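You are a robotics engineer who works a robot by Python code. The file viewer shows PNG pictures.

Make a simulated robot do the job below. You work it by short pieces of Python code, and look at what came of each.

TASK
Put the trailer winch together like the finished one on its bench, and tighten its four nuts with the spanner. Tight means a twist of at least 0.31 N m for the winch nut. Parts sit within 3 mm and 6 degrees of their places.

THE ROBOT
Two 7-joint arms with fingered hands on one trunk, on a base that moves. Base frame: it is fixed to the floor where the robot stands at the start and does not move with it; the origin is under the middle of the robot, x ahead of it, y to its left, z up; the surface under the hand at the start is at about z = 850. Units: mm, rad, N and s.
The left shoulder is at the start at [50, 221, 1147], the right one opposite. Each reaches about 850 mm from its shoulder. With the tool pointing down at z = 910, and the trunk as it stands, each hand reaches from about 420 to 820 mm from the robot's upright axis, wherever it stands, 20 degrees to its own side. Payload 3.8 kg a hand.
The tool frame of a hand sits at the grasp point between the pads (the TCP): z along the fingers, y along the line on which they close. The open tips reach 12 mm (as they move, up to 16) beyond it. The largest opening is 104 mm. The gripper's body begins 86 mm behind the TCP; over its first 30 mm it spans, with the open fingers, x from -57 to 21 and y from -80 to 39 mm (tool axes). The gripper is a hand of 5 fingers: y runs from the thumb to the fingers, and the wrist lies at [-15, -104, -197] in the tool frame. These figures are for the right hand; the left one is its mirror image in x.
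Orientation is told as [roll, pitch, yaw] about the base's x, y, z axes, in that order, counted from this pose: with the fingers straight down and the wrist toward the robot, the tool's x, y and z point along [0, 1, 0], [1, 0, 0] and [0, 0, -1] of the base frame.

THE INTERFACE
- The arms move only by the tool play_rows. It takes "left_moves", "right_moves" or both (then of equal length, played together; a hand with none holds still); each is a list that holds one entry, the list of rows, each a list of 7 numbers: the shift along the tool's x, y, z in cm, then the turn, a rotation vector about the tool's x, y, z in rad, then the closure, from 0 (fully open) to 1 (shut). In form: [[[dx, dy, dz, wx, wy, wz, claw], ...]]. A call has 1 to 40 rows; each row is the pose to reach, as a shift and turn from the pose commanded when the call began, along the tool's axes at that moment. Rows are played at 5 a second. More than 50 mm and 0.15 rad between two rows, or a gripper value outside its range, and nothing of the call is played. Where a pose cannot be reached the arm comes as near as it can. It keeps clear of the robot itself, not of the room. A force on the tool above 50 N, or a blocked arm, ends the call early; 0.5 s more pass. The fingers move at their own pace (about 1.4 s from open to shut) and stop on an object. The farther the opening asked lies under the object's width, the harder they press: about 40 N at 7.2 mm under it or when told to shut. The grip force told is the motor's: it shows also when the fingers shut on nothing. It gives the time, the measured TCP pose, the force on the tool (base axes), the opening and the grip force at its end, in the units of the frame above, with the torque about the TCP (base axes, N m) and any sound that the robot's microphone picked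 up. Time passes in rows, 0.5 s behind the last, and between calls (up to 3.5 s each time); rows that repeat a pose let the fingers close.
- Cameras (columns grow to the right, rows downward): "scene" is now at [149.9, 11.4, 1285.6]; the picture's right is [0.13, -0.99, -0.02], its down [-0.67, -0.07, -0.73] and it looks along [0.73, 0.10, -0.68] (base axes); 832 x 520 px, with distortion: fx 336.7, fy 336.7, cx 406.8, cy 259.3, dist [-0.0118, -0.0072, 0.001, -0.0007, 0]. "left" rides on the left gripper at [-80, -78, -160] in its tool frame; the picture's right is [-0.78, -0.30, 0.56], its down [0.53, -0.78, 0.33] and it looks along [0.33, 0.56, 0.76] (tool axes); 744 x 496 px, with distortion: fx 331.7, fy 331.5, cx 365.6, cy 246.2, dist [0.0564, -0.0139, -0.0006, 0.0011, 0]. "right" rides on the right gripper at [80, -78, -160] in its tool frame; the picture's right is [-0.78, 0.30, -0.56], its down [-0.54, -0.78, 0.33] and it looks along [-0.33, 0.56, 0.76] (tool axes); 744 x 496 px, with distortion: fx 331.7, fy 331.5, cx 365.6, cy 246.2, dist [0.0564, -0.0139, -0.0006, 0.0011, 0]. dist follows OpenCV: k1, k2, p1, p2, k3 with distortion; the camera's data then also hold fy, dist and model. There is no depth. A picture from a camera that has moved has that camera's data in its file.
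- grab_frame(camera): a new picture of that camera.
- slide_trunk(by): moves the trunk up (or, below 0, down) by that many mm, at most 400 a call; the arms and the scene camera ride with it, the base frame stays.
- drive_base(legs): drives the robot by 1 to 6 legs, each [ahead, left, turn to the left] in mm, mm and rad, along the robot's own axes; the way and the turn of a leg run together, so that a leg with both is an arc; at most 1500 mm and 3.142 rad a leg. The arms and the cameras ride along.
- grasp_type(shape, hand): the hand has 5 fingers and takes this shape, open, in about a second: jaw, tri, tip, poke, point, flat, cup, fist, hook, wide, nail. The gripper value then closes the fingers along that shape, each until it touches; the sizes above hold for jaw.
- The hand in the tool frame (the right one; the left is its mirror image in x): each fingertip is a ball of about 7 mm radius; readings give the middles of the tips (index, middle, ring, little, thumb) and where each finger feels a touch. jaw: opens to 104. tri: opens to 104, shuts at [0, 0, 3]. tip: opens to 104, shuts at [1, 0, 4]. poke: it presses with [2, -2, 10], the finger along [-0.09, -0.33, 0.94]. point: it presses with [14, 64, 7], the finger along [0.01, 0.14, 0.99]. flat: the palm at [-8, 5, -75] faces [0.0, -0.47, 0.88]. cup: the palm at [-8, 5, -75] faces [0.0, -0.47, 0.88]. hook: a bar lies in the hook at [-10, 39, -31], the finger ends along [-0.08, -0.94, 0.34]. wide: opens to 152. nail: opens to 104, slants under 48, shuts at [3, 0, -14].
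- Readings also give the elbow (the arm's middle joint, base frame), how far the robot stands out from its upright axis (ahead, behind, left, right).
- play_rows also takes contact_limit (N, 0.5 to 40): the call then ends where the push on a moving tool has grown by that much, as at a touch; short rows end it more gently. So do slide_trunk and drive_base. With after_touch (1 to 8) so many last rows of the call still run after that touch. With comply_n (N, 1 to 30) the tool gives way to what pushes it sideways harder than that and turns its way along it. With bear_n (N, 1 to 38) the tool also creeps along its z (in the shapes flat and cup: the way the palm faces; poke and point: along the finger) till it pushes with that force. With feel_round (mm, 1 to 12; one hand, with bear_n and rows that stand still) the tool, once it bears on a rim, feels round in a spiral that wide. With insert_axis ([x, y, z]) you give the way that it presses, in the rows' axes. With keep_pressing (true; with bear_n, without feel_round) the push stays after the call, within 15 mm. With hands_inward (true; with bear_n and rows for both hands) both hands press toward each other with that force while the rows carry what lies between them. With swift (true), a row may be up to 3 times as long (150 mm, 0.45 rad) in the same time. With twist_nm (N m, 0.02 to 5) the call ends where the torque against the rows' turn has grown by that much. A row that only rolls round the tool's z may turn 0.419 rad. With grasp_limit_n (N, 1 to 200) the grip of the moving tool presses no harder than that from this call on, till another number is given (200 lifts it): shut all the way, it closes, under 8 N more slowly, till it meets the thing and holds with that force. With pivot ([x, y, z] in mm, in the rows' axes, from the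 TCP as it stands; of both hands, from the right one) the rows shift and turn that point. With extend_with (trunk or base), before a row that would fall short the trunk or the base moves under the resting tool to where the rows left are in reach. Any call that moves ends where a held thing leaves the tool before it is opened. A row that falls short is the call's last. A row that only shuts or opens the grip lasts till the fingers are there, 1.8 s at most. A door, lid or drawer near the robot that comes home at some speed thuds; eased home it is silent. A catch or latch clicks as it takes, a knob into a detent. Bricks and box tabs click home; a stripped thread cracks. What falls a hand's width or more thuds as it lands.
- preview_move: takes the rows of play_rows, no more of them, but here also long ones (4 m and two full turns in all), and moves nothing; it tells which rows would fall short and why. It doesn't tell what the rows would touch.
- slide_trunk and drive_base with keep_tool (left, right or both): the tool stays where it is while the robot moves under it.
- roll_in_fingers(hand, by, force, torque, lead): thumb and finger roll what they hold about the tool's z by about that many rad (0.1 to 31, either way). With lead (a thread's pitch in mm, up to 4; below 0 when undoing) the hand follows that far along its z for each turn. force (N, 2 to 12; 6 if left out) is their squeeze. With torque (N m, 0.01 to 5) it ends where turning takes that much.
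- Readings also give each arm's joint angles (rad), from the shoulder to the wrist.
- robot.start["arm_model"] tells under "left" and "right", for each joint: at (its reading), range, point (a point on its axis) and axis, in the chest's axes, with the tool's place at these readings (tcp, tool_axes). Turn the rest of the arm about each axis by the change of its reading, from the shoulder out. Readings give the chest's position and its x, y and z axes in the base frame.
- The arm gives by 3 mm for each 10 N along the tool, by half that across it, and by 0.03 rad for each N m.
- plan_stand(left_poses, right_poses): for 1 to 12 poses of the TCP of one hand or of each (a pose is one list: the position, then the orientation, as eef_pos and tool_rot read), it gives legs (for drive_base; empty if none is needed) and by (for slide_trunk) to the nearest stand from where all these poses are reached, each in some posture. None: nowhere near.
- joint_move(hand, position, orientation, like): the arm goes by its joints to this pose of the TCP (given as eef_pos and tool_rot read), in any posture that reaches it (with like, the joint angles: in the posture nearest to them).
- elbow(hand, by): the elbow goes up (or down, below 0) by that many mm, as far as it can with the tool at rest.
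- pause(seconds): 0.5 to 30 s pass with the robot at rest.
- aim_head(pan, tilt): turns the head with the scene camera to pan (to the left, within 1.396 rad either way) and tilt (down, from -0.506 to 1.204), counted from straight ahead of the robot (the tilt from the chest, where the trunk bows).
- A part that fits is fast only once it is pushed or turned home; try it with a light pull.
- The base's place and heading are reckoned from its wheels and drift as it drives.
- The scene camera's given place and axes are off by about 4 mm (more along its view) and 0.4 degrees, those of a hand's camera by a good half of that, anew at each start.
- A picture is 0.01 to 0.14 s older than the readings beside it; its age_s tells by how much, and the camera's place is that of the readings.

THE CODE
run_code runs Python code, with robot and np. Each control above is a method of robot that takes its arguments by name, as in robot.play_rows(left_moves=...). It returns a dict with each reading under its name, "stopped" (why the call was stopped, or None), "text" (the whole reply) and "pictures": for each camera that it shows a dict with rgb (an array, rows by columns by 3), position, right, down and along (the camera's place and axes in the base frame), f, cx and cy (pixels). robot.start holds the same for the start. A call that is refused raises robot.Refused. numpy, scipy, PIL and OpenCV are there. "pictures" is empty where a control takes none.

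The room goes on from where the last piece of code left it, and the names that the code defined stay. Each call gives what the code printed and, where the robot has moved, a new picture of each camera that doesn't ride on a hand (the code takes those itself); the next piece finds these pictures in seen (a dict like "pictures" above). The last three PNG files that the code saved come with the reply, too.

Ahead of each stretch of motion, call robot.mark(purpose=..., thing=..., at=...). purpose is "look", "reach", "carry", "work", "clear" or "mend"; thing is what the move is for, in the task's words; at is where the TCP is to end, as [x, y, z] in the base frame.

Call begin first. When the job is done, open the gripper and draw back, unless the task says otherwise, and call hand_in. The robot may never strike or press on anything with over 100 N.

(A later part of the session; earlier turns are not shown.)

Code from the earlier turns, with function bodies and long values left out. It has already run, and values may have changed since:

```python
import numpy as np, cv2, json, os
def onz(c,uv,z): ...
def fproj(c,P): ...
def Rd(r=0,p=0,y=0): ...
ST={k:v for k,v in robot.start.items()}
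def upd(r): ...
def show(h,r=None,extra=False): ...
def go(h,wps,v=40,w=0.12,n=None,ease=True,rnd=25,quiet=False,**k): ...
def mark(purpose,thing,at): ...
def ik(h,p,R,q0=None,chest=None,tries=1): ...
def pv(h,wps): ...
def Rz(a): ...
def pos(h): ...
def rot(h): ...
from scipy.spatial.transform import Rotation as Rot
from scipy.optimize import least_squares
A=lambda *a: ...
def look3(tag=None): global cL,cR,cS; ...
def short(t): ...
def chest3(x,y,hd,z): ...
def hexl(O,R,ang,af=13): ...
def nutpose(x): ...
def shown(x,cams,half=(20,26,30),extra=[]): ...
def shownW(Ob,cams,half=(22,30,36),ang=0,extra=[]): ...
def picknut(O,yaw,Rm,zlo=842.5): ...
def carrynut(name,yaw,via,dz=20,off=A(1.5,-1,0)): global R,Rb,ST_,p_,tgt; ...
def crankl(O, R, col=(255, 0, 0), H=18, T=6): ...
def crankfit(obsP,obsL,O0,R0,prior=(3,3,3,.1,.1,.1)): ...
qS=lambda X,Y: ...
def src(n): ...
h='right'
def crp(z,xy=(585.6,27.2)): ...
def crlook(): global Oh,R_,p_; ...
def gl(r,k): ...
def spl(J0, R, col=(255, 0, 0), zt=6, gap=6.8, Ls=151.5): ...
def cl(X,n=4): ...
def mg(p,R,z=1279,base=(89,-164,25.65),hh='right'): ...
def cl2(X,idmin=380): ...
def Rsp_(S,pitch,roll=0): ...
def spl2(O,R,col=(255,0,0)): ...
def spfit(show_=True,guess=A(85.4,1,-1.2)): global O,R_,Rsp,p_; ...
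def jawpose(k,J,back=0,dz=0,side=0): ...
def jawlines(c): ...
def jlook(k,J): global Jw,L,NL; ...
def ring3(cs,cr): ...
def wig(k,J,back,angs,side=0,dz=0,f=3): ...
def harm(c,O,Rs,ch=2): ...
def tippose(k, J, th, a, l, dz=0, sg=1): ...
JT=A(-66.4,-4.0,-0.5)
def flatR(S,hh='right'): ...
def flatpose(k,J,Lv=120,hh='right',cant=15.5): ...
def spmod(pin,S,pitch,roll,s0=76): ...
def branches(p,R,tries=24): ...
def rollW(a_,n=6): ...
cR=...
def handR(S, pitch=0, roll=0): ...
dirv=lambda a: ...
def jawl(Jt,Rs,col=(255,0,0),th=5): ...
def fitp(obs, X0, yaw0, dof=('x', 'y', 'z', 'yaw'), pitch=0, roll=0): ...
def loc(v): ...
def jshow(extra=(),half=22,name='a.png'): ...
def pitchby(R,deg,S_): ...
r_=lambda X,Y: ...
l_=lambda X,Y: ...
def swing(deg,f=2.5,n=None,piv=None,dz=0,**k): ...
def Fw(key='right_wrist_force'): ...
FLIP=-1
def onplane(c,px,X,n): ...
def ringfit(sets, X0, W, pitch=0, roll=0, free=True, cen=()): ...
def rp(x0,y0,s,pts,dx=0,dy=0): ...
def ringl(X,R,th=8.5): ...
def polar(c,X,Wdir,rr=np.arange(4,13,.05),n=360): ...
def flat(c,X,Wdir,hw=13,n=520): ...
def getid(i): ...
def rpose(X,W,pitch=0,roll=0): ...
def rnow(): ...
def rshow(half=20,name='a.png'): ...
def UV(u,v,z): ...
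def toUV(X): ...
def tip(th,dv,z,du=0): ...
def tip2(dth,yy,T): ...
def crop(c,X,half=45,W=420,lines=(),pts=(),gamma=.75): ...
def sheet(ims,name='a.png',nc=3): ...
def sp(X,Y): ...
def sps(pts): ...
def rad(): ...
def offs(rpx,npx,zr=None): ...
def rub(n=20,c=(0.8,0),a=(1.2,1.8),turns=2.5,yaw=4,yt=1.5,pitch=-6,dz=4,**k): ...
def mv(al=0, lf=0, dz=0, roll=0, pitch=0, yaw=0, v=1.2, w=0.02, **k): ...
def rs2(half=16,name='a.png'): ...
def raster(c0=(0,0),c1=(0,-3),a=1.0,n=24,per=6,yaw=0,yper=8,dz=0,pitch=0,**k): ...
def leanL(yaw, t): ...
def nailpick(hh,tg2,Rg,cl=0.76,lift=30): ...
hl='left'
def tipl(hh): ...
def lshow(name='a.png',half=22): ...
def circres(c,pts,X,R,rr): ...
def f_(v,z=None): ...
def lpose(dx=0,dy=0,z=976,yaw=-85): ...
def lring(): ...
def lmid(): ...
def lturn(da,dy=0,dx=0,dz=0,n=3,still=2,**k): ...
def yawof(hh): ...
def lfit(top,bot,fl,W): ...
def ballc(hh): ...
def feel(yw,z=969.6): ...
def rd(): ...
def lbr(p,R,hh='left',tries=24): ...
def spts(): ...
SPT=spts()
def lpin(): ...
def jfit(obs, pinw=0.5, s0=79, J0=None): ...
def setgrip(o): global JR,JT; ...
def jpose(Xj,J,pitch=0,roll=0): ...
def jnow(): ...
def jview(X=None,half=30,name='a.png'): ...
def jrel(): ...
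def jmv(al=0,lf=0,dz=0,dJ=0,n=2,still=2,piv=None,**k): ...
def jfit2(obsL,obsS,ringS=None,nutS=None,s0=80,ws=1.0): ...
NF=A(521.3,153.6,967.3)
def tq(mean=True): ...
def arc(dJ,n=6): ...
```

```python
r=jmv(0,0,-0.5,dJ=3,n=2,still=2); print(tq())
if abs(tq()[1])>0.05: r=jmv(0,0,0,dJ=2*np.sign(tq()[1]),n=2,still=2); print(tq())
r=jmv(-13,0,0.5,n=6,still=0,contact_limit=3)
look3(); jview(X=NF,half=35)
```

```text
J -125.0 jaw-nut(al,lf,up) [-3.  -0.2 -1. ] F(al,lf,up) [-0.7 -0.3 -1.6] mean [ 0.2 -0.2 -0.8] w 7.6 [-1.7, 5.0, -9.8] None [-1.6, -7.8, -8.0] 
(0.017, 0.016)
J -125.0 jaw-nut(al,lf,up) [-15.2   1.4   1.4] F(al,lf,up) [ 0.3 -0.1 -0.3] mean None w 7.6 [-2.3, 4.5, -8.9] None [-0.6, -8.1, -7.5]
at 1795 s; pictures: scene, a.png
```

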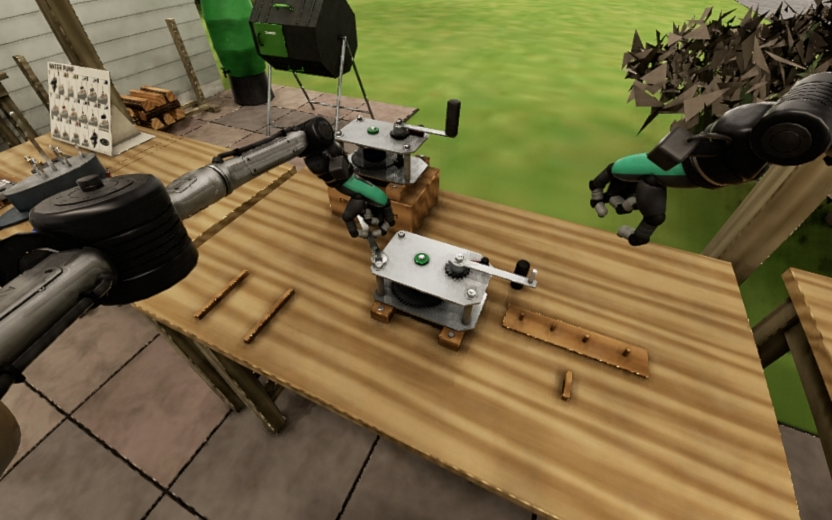

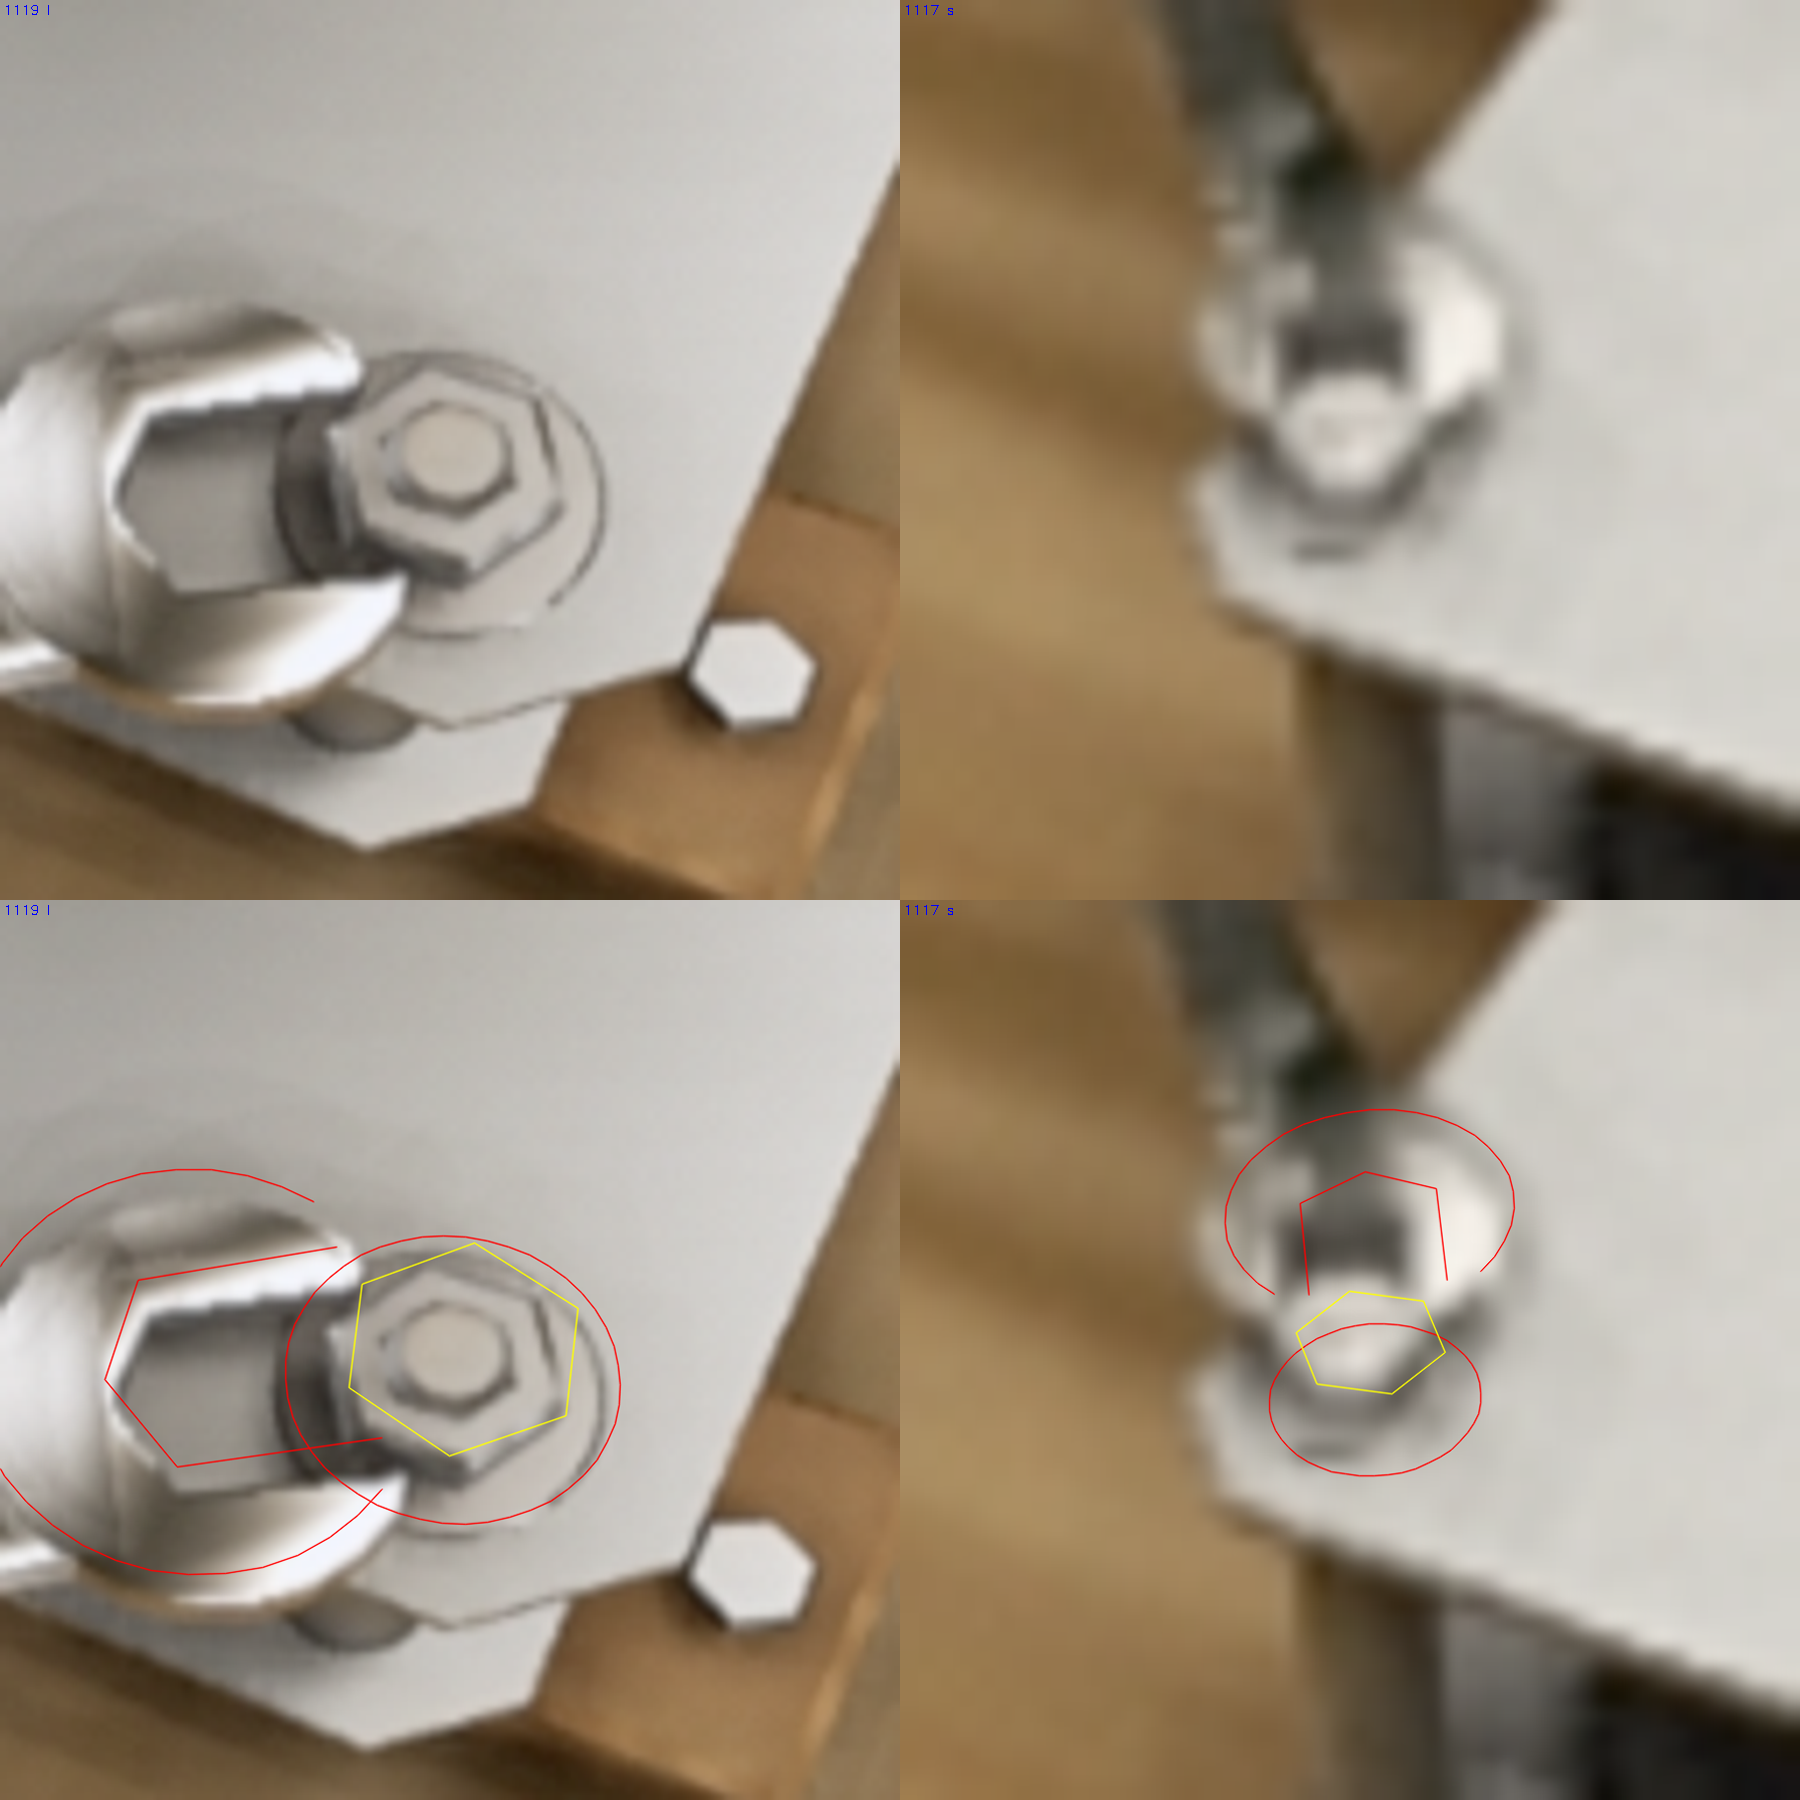

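```python
def jfit3(obsL,zmid=None,wz=1.0,s0=82,extra=()):
    ob=[(*sp(x,y),SPT[n],1) for x,y,n in obsL]+list(extra)
    pin=lpin(); J0=yawof(hl)-90
    def un(v): R=Rsp_(J0+v[0],v[1],v[2]); return pin+R@A(-s0-v[3],v[4],4+v[5]),R
    def f(v):
        O,R=un(v); z=(O+R@A(152.8,2.8*FLIP,-4.3))[2]
        return np.r_[np.concatenate([(fproj(c,O+R@P_)[0]-np.array(q))*w for c,q,P_,w in ob]),0.1*v[3],.5*v[4],.5*v[5],0.15*v[2],0 if zmid is None else wz*(z-zmid)]
    s=least_squares(f,np.zeros(6)); O,R=un(s.x); Jc=O+R@A(152.8,2.8*FLIP,-4.3)
    print('J %.1f pitch %.1f roll %.1f s %.1f'%(J0+s.x[0],s.x[1],s.x[2],s0+s.x[3]),'jaw centre',np.round(Jc,1),'res',np.round(s.fun,1))
    return O,R,Jc
o=jfit3([(356,385,'tipL'),(140,405,'inL'),(105,495,'throat'),(180,595,'inR'),(403,578,'tipR')],zmid=968,wz=2)
setgrip(o); print(jrel(),JT)
NUT={'BL':A(617,167.5,967.3),'FR':A(549.8,-18,967.3),'PO':A(586.3,26,999.3)}
q=np.array(ST['left_joint angles'])
for z in (1279,1220,1160):
    ch=chest3(89,-164,25.65,z); out=[]
    for nm,Js in (('BL',(-60,-120)),('FR',(-20,-80)),('PO',(-8,-120))):
        for J_ in Js:
            p_,R_=jpose(NUT[nm],J_); b=lbr(p_,R_,tries=12); b={k:v[1] for k,v in b.items() if k[0]=='-' and k[2]=='P'}
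            out.append((nm,J_,b))
    print(z,out)
```

```text
J -128.0 pitch -0.8 roll -0.5 s 84.5 jaw centre [532.4 163.7 968.1] res [-0.5 -0.3  1.7  0.   1.1  1.1  0.1 -0.3 -2.2 -0.5  0.2 -0.2  0.1 -0.1  0.3]
J -128.0 jaw-nut(al,lf,up) [-15.   -1.6   0.8] F(al,lf,up) [ 0.3 -0.1 -0.3] [-68.2  -10.22   7.7 ]
1279 [('BL', -60, {'-0P': 0.98}), ('BL', -120, {}), ('FR', -20, {'-pP': 0.29}), ('FR', -80, {'-pP': 0.84, '-0P': 0.57}), ('PO', -8, {'-pP': 0.29}), ('PO', -120, {'-0P': 0.59})]
1220 [('BL', -60, {'-pP': 0.86, '-0P': 0.54}), ('BL', -120, {}), ('FR', -20, {'-pP': 0.29}), ('FR', -80, {'-pP': 0.75, '-0P': 0.42}), ('PO', -8, {'-pP': 0.29}), ('PO', -120, {'-0P': 0.68})]
1160 [('BL', -60, {'-pP': 0.75, '-0P': 0.43}), ('BL', -120, {}), ('FR', -20, {'-pP': 0.29}), ('FR', -80, {'-pP': 0.67, '-0P': 0.3}), ('PO', -8, {'-pP': 0.29}), ('PO', -120, {'-0P': 0.73})]
at 1795 s; pictures: none, as the robot has not moved
```

```python
for z in (1279,1200,1140):
    ch=chest3(89,-164,25.65,z); out=[]
    for lean in (0,12):
        q=np.array(ST['left_joint angles']); res=[]
        for J_ in range(-75,-135,-5):
            p_,R_=jpose(NUT['BL'],J_); pin=p_+R_@A(-2.6,-1.5,-9.5); Z=Rot.from_rotvec(dirv(J_+90)*np.radians(lean)).as_matrix()
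            p_=pin+Z@(p_-pin); R_=Z@R_
            e,q=ik(hl,p_,R_,q0=q,chest=ch); res.append((J_,round(e,1),round(float(q[3]),2)))
        print(z,lean,np.round(np.degrees(Rot.from_matrix(R_@Rd().T).as_euler('xyz'))),[(a,c) for a,b,c in res if b<2])
p_,R_=jpose(NUT['BL'],-14); print(p_, R_[:,2])
look3()
Xc=A(740,240,930)
sheet([crop(cS,Xc,150,900),crop(cR,A(617,168,965),40,900)],'a.png',2)
```

```text
1279 0 [-13.  10. -35.] [(-75, 1.06), (-80, 0.97), (-85, 0.86), (-90, 0.73), (-95, 0.56), (-100, 0.2)]
1279 12 [ -1.   9. -33.] [(-75, 1.11), (-80, 1.05), (-85, 0.99), (-90, 0.91), (-95, 0.83), (-100, 0.73), (-105, 0.6), (-110, 0.41)]
1200 0 [-13.  10. -35.] [(-75, 1.27), (-80, 1.19), (-85, 1.11), (-90, 1.02), (-95, 0.91), (-100, 0.79), (-105, 0.64), (-110, 0.4)]
1200 12 [ -1.   9. -33.] [(-75, 1.3), (-80, 1.25), (-85, 1.2), (-90, 1.14), (-95, 1.07), (-100, 1.0), (-105, 0.92), (-110, 0.84), (-115, 0.73), (-120, 0.61), (-125, 0.42)]
1140 0 [-13.  10. -35.] [(-75, 1.36), (-80, 1.29), (-85, 1.21), (-90, 1.13), (-95, 1.04), (-100, 0.93), (-105, 0.82), (-110, 0.67), (-115, 0.47)]
1140 12 [ -1.   9. -33.] [(-75, 1.38), (-80, 1.34), (-85, 1.29), (-90, 1.23), (-95, 1.17), (-100, 1.11), (-105, 1.04), (-110, 0.96), (-115, 0.88), (-120, 0.79), (-125, 0.68), (-130, 0.54)]
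[551.11 186.93 957.48] [ 0.2  -0.21 -0.96]
at 1795 s; pictures: a.png
```

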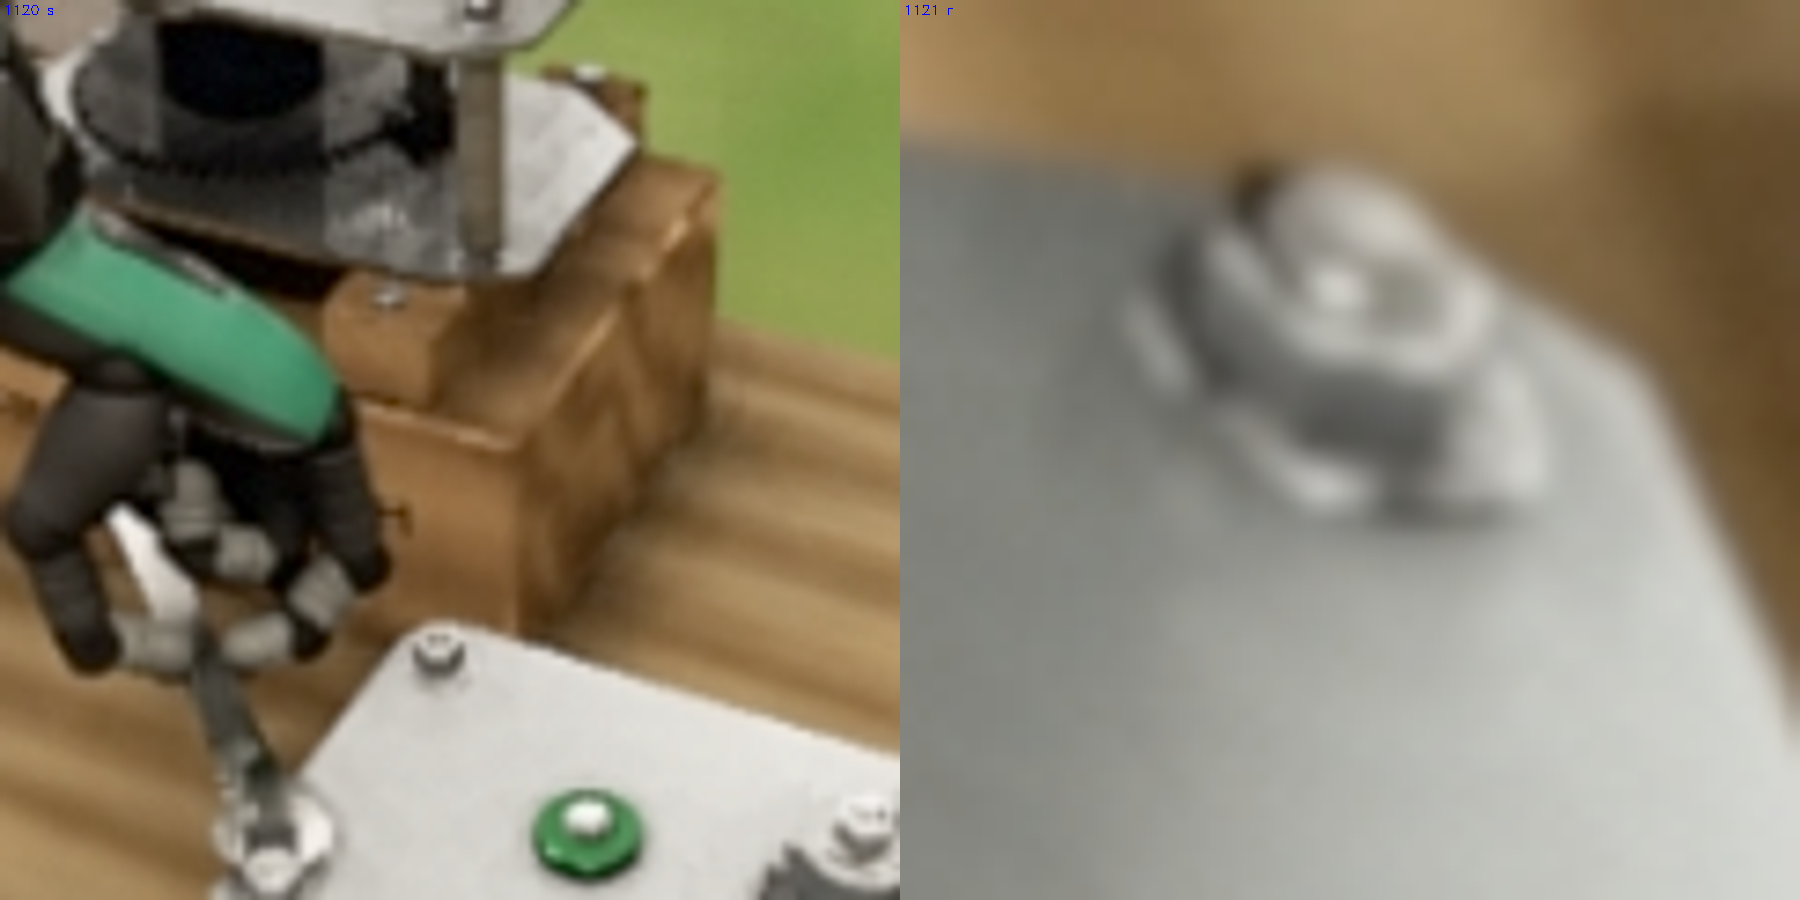

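```python
Xj,Rj=jnow()
NF=NUT['BL'].copy(); Jn=0.5; Jw=-73.5
pa,Ra=jpose(Xj+A(4,3,12),-126); pb,Rb=jpose((Xj+NF)/2+A(0,10,15),-100); pc,Rc=jpose(NF-23*dirv(Jw-15.5)+A(0,0,12),Jw)
mark('carry','spanner',pc)
r=go(hl,[(pa,Ra,1),(pb,Rb,1),(pc,Rc,1)],v=12,w=0.08)
r=upd(robot.slide_trunk(by=-130,keep_tool='both')); show(hl,r); show(h,r); print(ST['chest position'],jrel())
look3(); jview(half=30)
```

```text
left t 1797.9 pos [611.9, 270.1, 970.0] rot [-13.3  10.3  21.9] F [0.2, -0.4, -1.2] T [-0.02, -0.02, 0.0] w 7.2 g 4.6 stopped None
   | left_touch: [[-2.5, 5.1, -8.9], -, -, -, [-0.5, -8.1, -7.9]]
   | left joints allow a turn about the tool's z of: [0.698, -1.047]
left t 1800.6 pos [611.7, 269.1, 971.3] rot [-13.1  10.2  21.8] F [0.1, -1.4, -0.2] T [0.0, 0.0, -0.02] w 7.2 g 5.0 stopped None
   | left_touch: [[-2.1, 4.7, -9.8], -, -, -, [-1.2, -8.1, -8.0]]
right t 1800.6 pos [657.2, -156.9, 1113.9] rot [-0.1 -0.1 45.9] F [0.1, -0.1, 0.4] T [0.0, -0.01, -0.03] w 30.7 g 0.0 stopped None
   | left_touch: [[-2.1, 4.7, -9.8], -, -, -, [-1.2, -8.1, -8.0]]
[117.2, -158.2, 1149.9] J -73.7 jaw-nut(al,lf,up) [-23.7  -0.6  13.7] F(al,lf,up) [ 1.4  0.1 -0.2]
at 1801 s; pictures: scene, a.png
```

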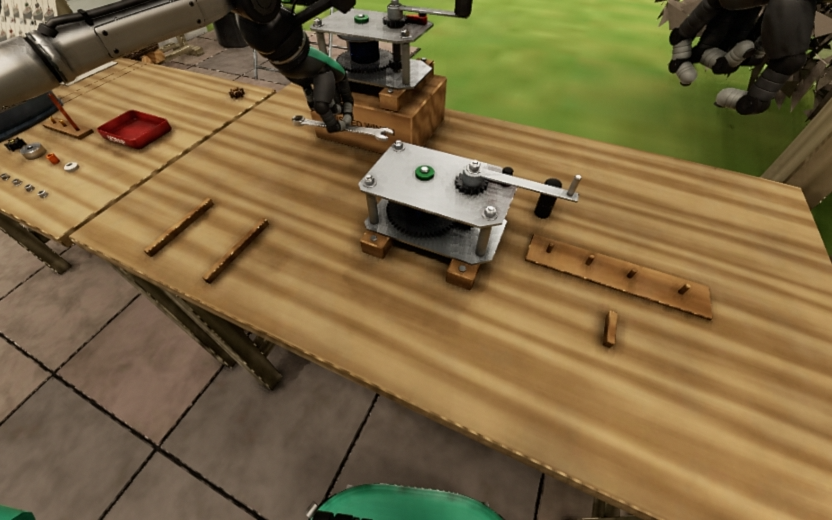

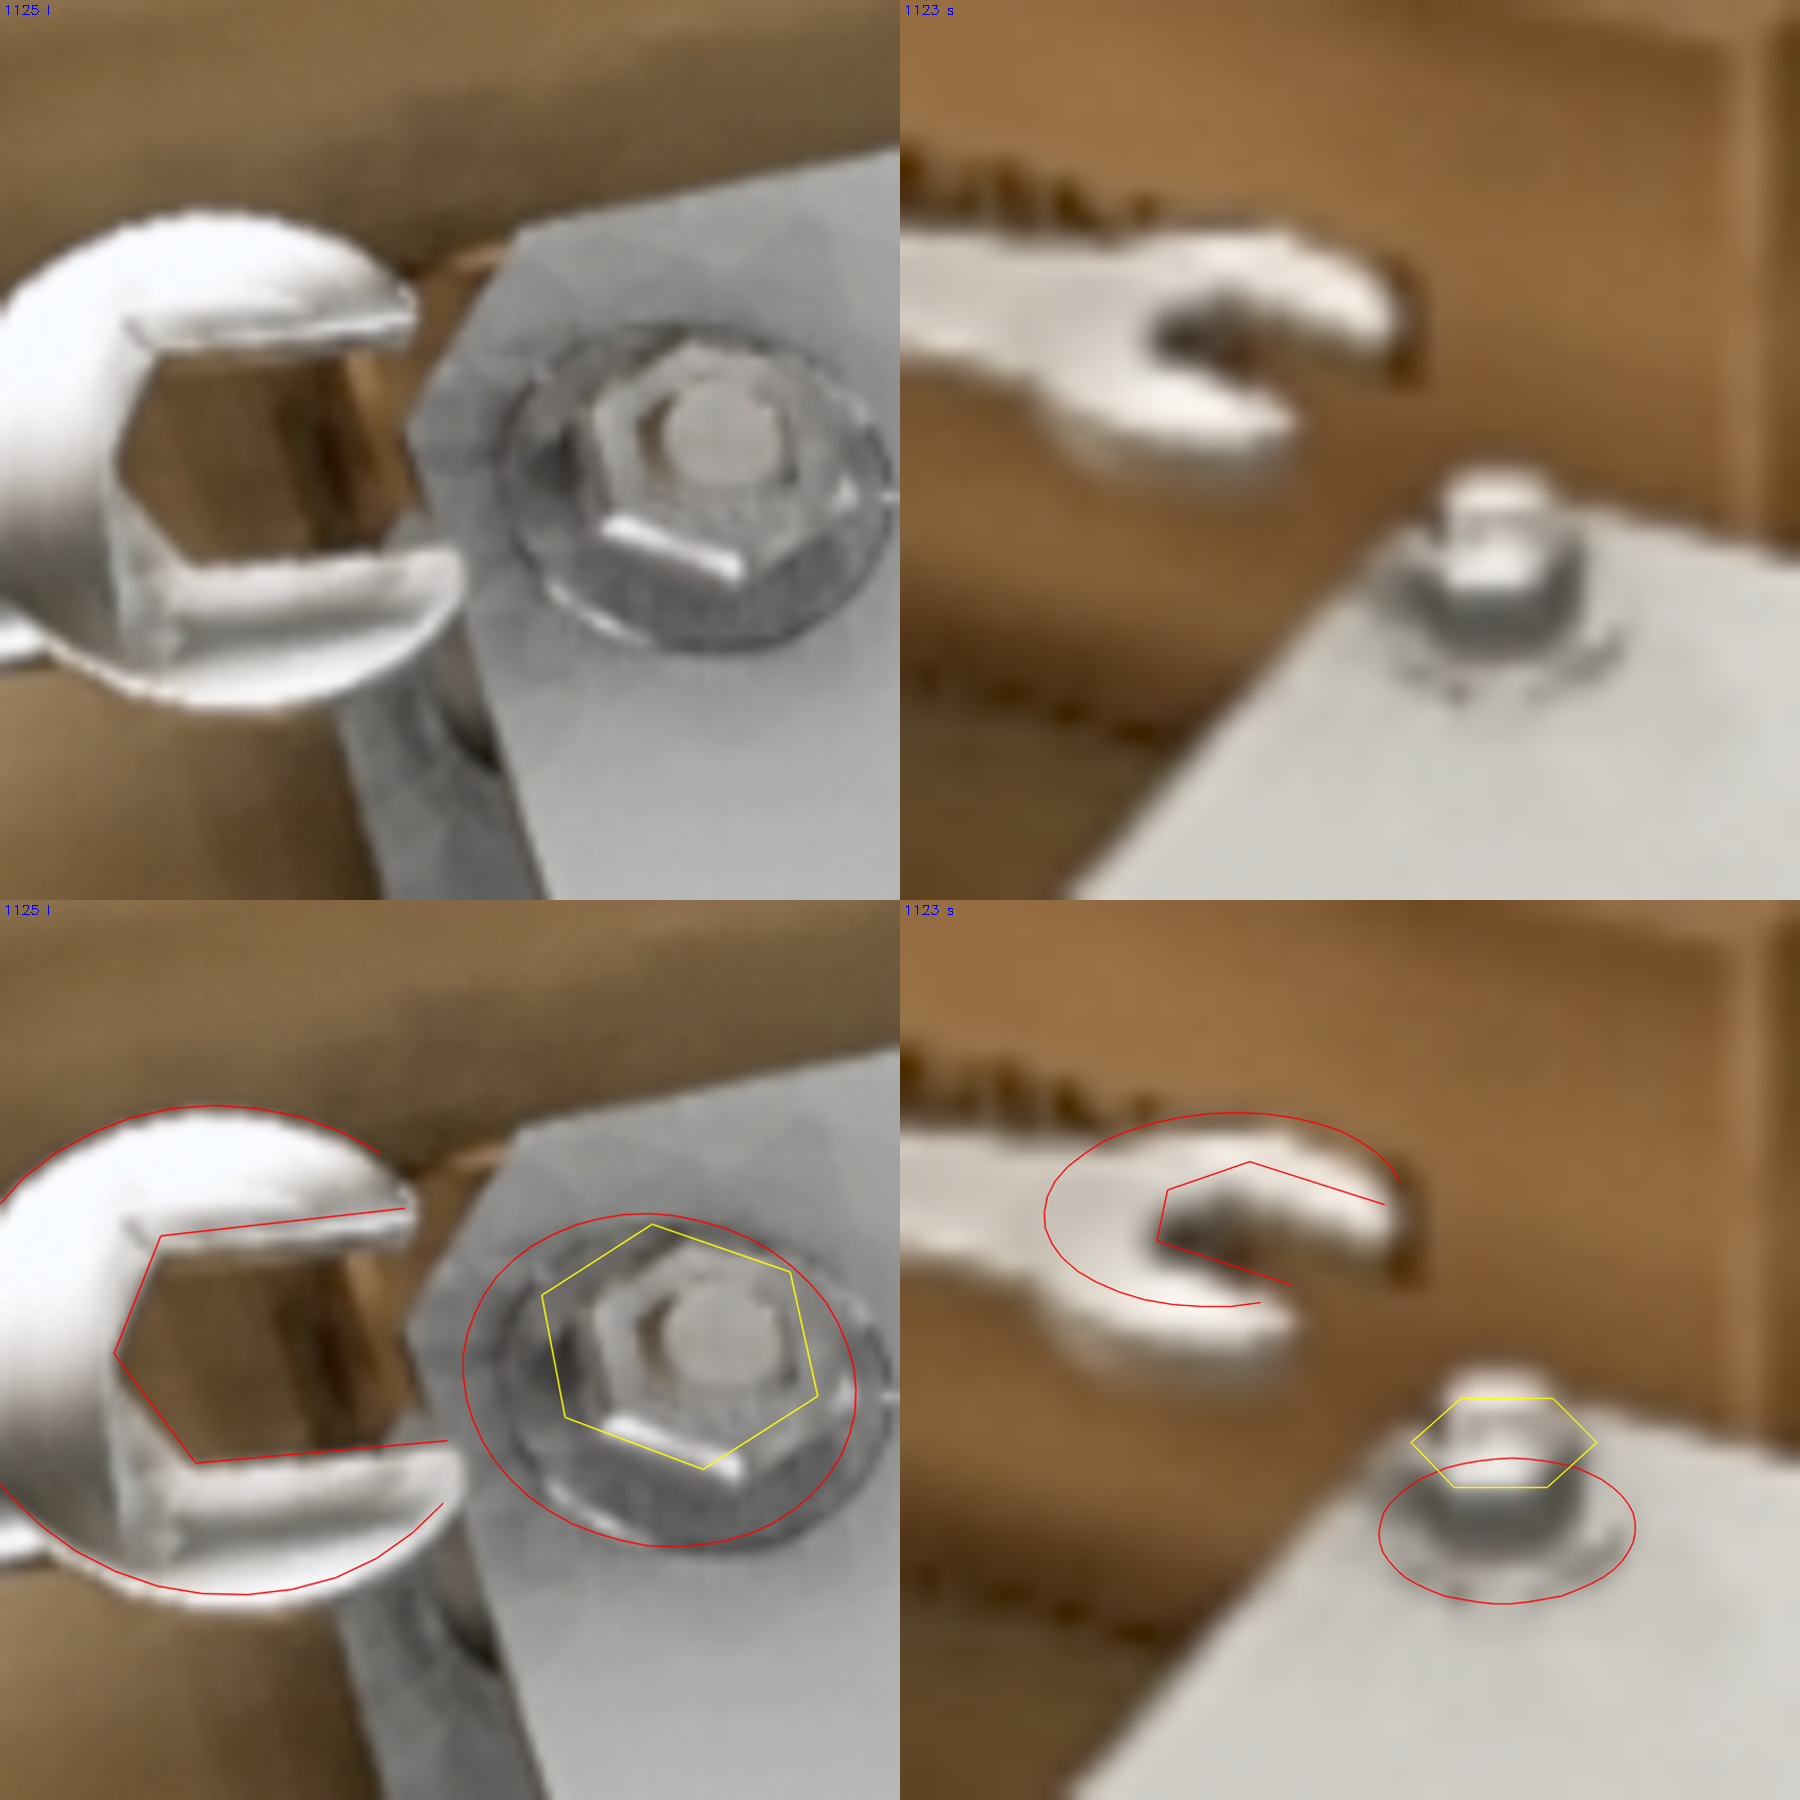

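```python
def setnut(stud,fl,dz=0):
    global NF
    a_=onz(*sp(*stud),973.3+dz); b_=onz(*sp(*fl),963+dz); print('nut',a_,b_); NF=A(*((a_+b_)/2)[:2],967.3+dz)
def sceneobs(mid,nutS,w=2.0):
    c,q=sp(*nutS); off=np.array(q)-fproj(c,NF+A(0,0,3.2))[0]; print('scene off',off)
    return [(c,np.array(sp(*mid)[1])-off,A(152.8,2.8*FLIP,-1.2)+Rz(np.radians(15.5*FLIP))@A(1,0,0),w)]
setnut((722,435),(700,487))
o=jfit3([(412,318,'tipL'),(150,335,'inL'),(110,465,'throat'),(190,572,'inR'),(455,552,'tipR')],extra=sceneobs((1262,337),(1498,540)),s0=84)
setgrip(o); print(jrel())
```

```text
nut [616.66 165.68 973.3 ] [616.03 165.27 963.  ]
scene off [-1.13 -0.68]
J -73.8 pitch -1.9 roll 2.1 s 84.2 jaw centre [616.5 191.1 978. ] res [-1.   0.   1.7  0.8  0.9 -0.7  1.  -0.6 -1.3 -0.5 -2.3 -0.   0.  -0.1 -0.3  0.3  0. ]
J -73.8 jaw-nut(al,lf,up) [-25.6   0.4  10.7] F(al,lf,up) [ 1.4  0.1 -0.2]
at 1801 s; pictures: none, as the robot has not moved
```

```python
def engage(Jw,lf=0,look=True):
    dj=dirv(Jw-15.5); dl=dirv(Jw+74.5)*lf
    p1,R_=jpose(NF-18.5*dj+dl+A(0,0,4.5),Jw,-0.5,0); p2,_=jpose(NF-14.3*dj+dl+A(0,0,2.6),Jw,-0.5,0); p3,_=jpose(NF-13.5*dj+dl+A(0,0,0.5),Jw,-0.5,0)
    mark('work','winch nut',jpose(NF,Jw)[0])
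    r=go(hl,[(p1,R_,1),(p2,R_,1),(p3,R_,1)],v=2.8,w=0.04,rnd=1,contact_limit=3.5,quiet=True); print(r['stopped'],jrel())
    return r
def slidein(over=0.3):
    Xj,R=jnow(); Jd=np.degrees(np.arctan2(R[1,0],R[0,0]))-15.5; v=Rz(np.radians(-Jd))@(Xj-NF)
    return jmv(-v[0]+over,-0.6*v[1],-0.6*v[2],n=10,still=0,contact_limit=2.8)
r=engage(-73.8)
look3(); jview(half=22)
```

```text
None J -73.8 jaw-nut(al,lf,up) [-15.4   0.1   0.2] F(al,lf,up) [-2.7 -0.3  0.2]
at 1803 s; pictures: scene, a.png
```

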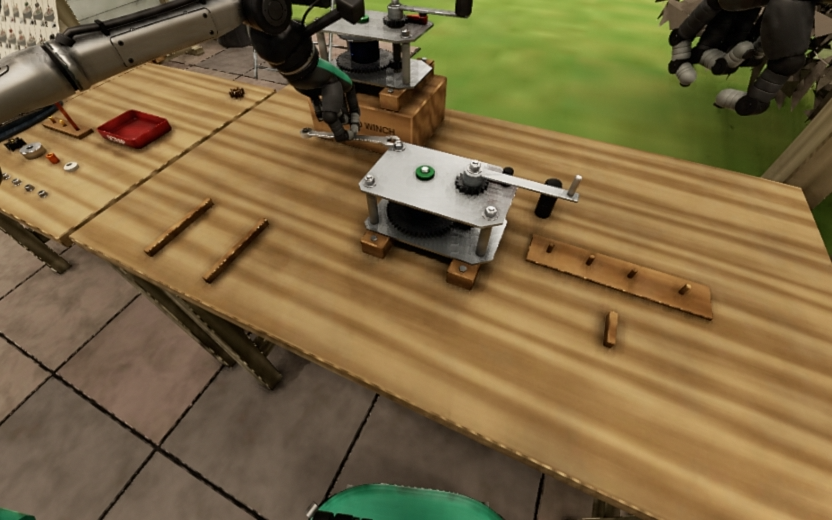

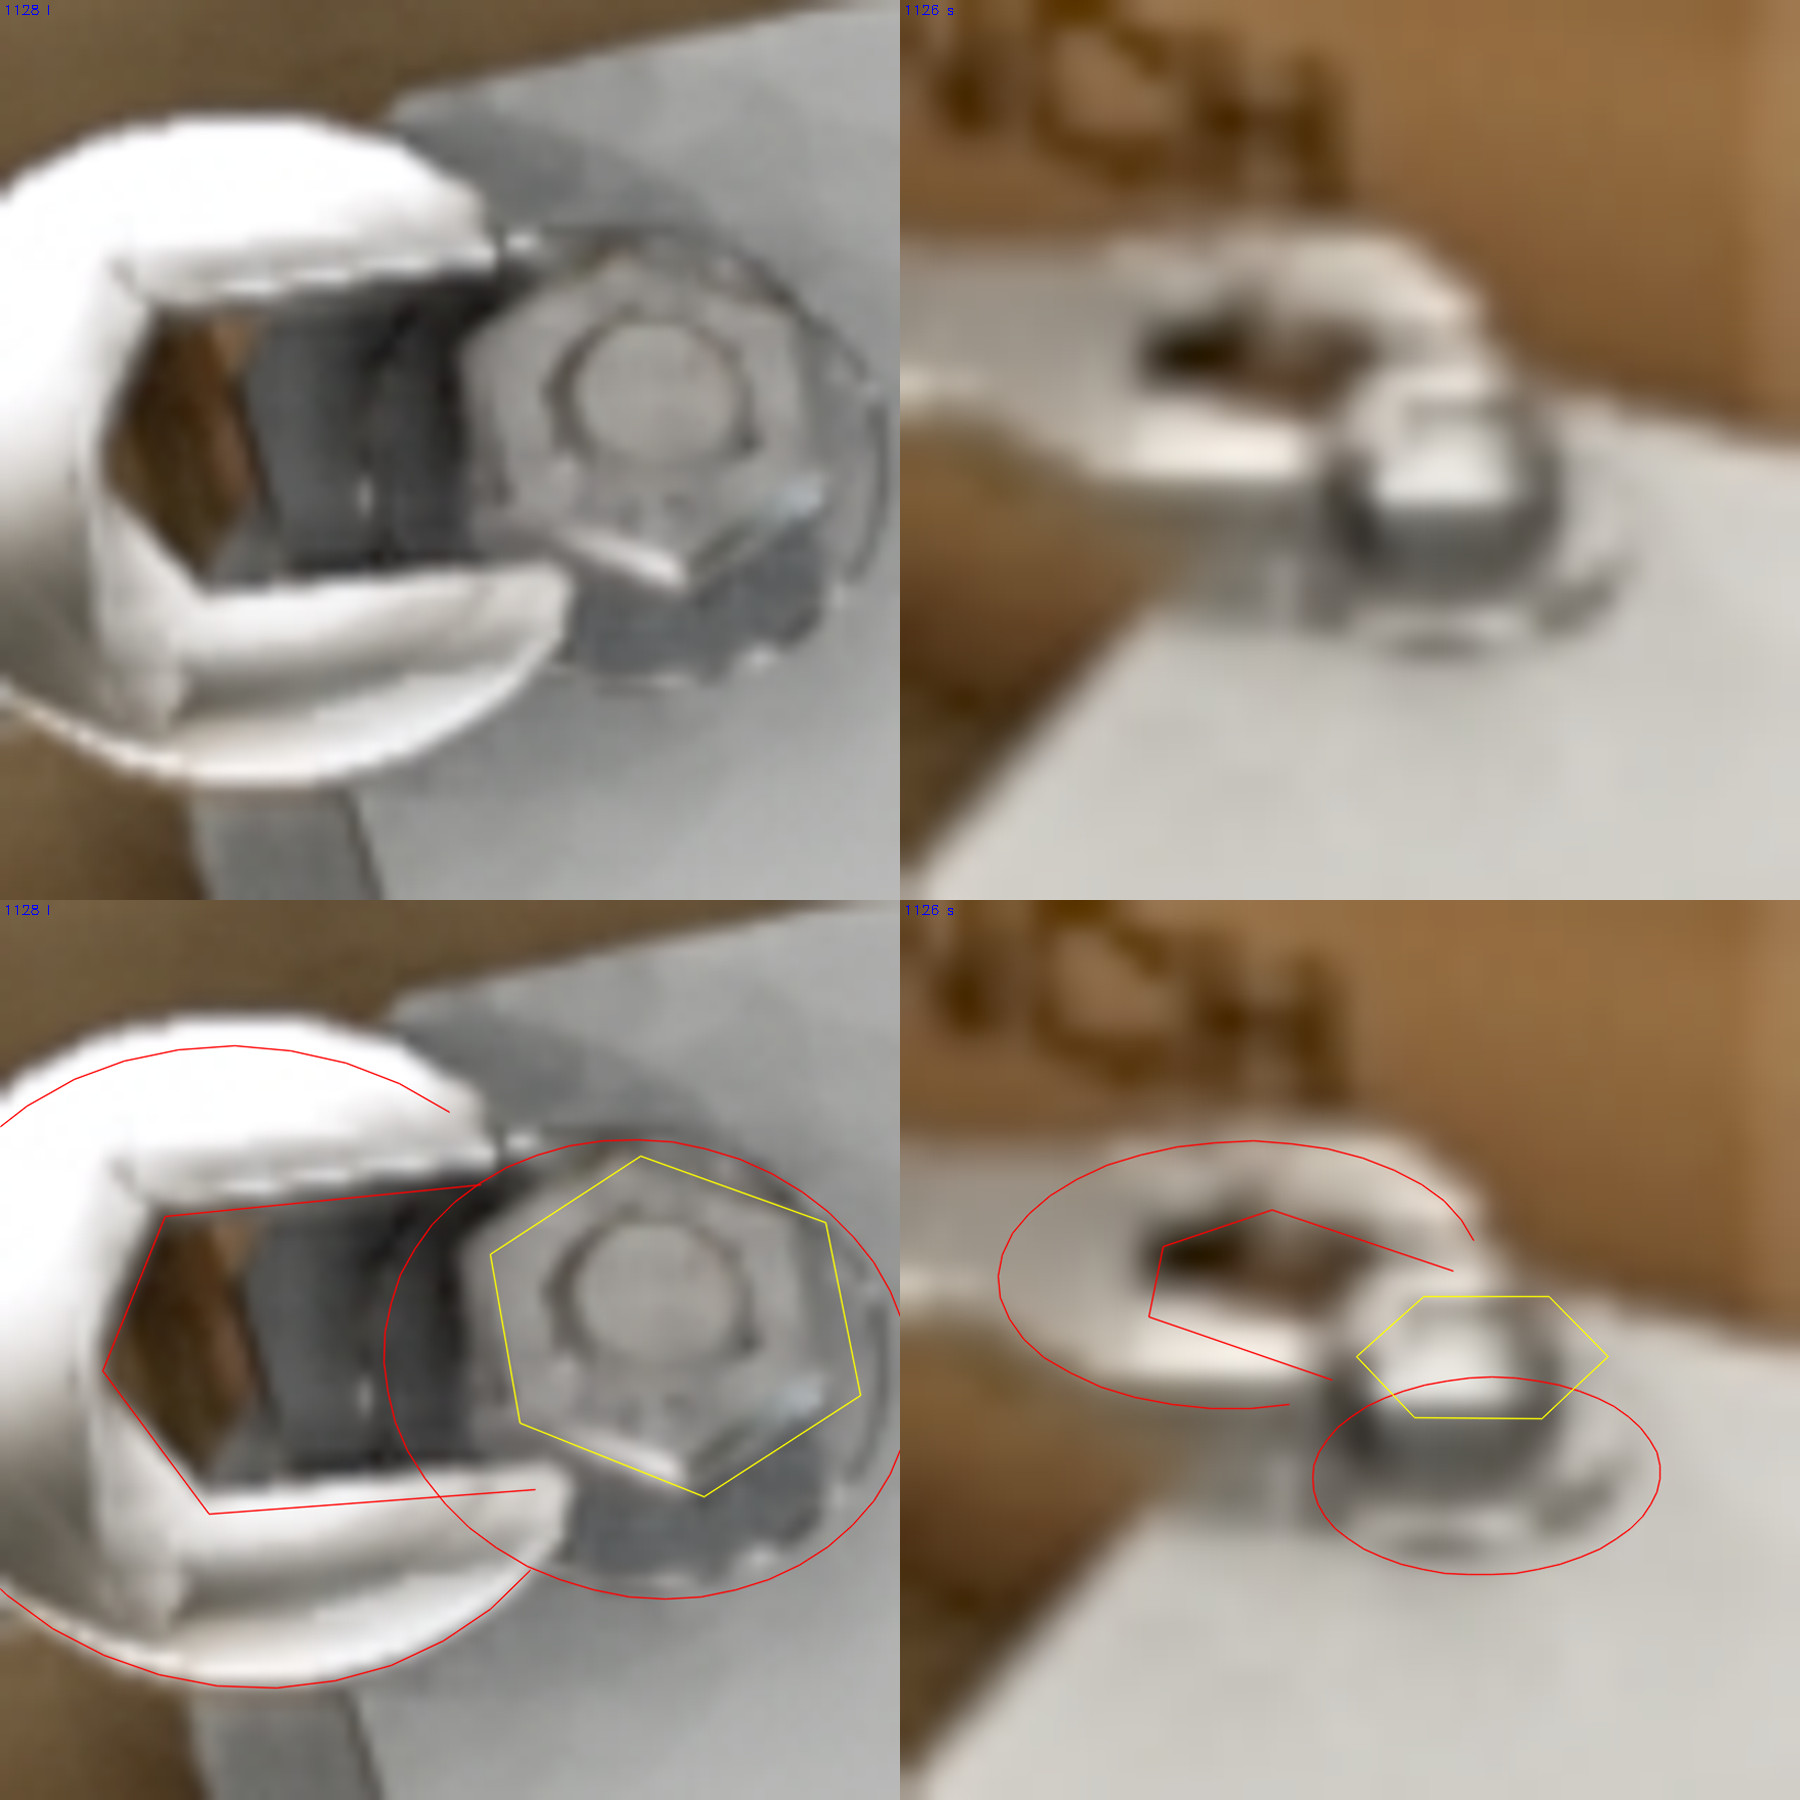

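```python
setnut((655,393),(618,455))
r=jmv(-0.6,-1.5,-0.7,n=2,still=0)
r=jmv(14.8,0,0,n=11,still=0,contact_limit=2.8)
look3(); jview(half=22)
```

```text
nut [617.07 166.4  973.3 ] [616.75 166.43 963.  ]
J -73.9 jaw-nut(al,lf,up) [-13.8  -0.4  -2.9] F(al,lf,up) [-0.5  1.  -0.8] mean None w 7.6 [-2.2, 4.7, -9.3] None [-1.1, -8.3, -7.9] 
J -73.8 jaw-nut(al,lf,up) [ 0.4 -1.2 -3.1] F(al,lf,up) [-2.   0.9 -0.5] mean None w 7.2 [-2.0, 5.1, -8.9] None [0.1, -8.1, -8.4]
at 1806 s; pictures: scene, a.png
```

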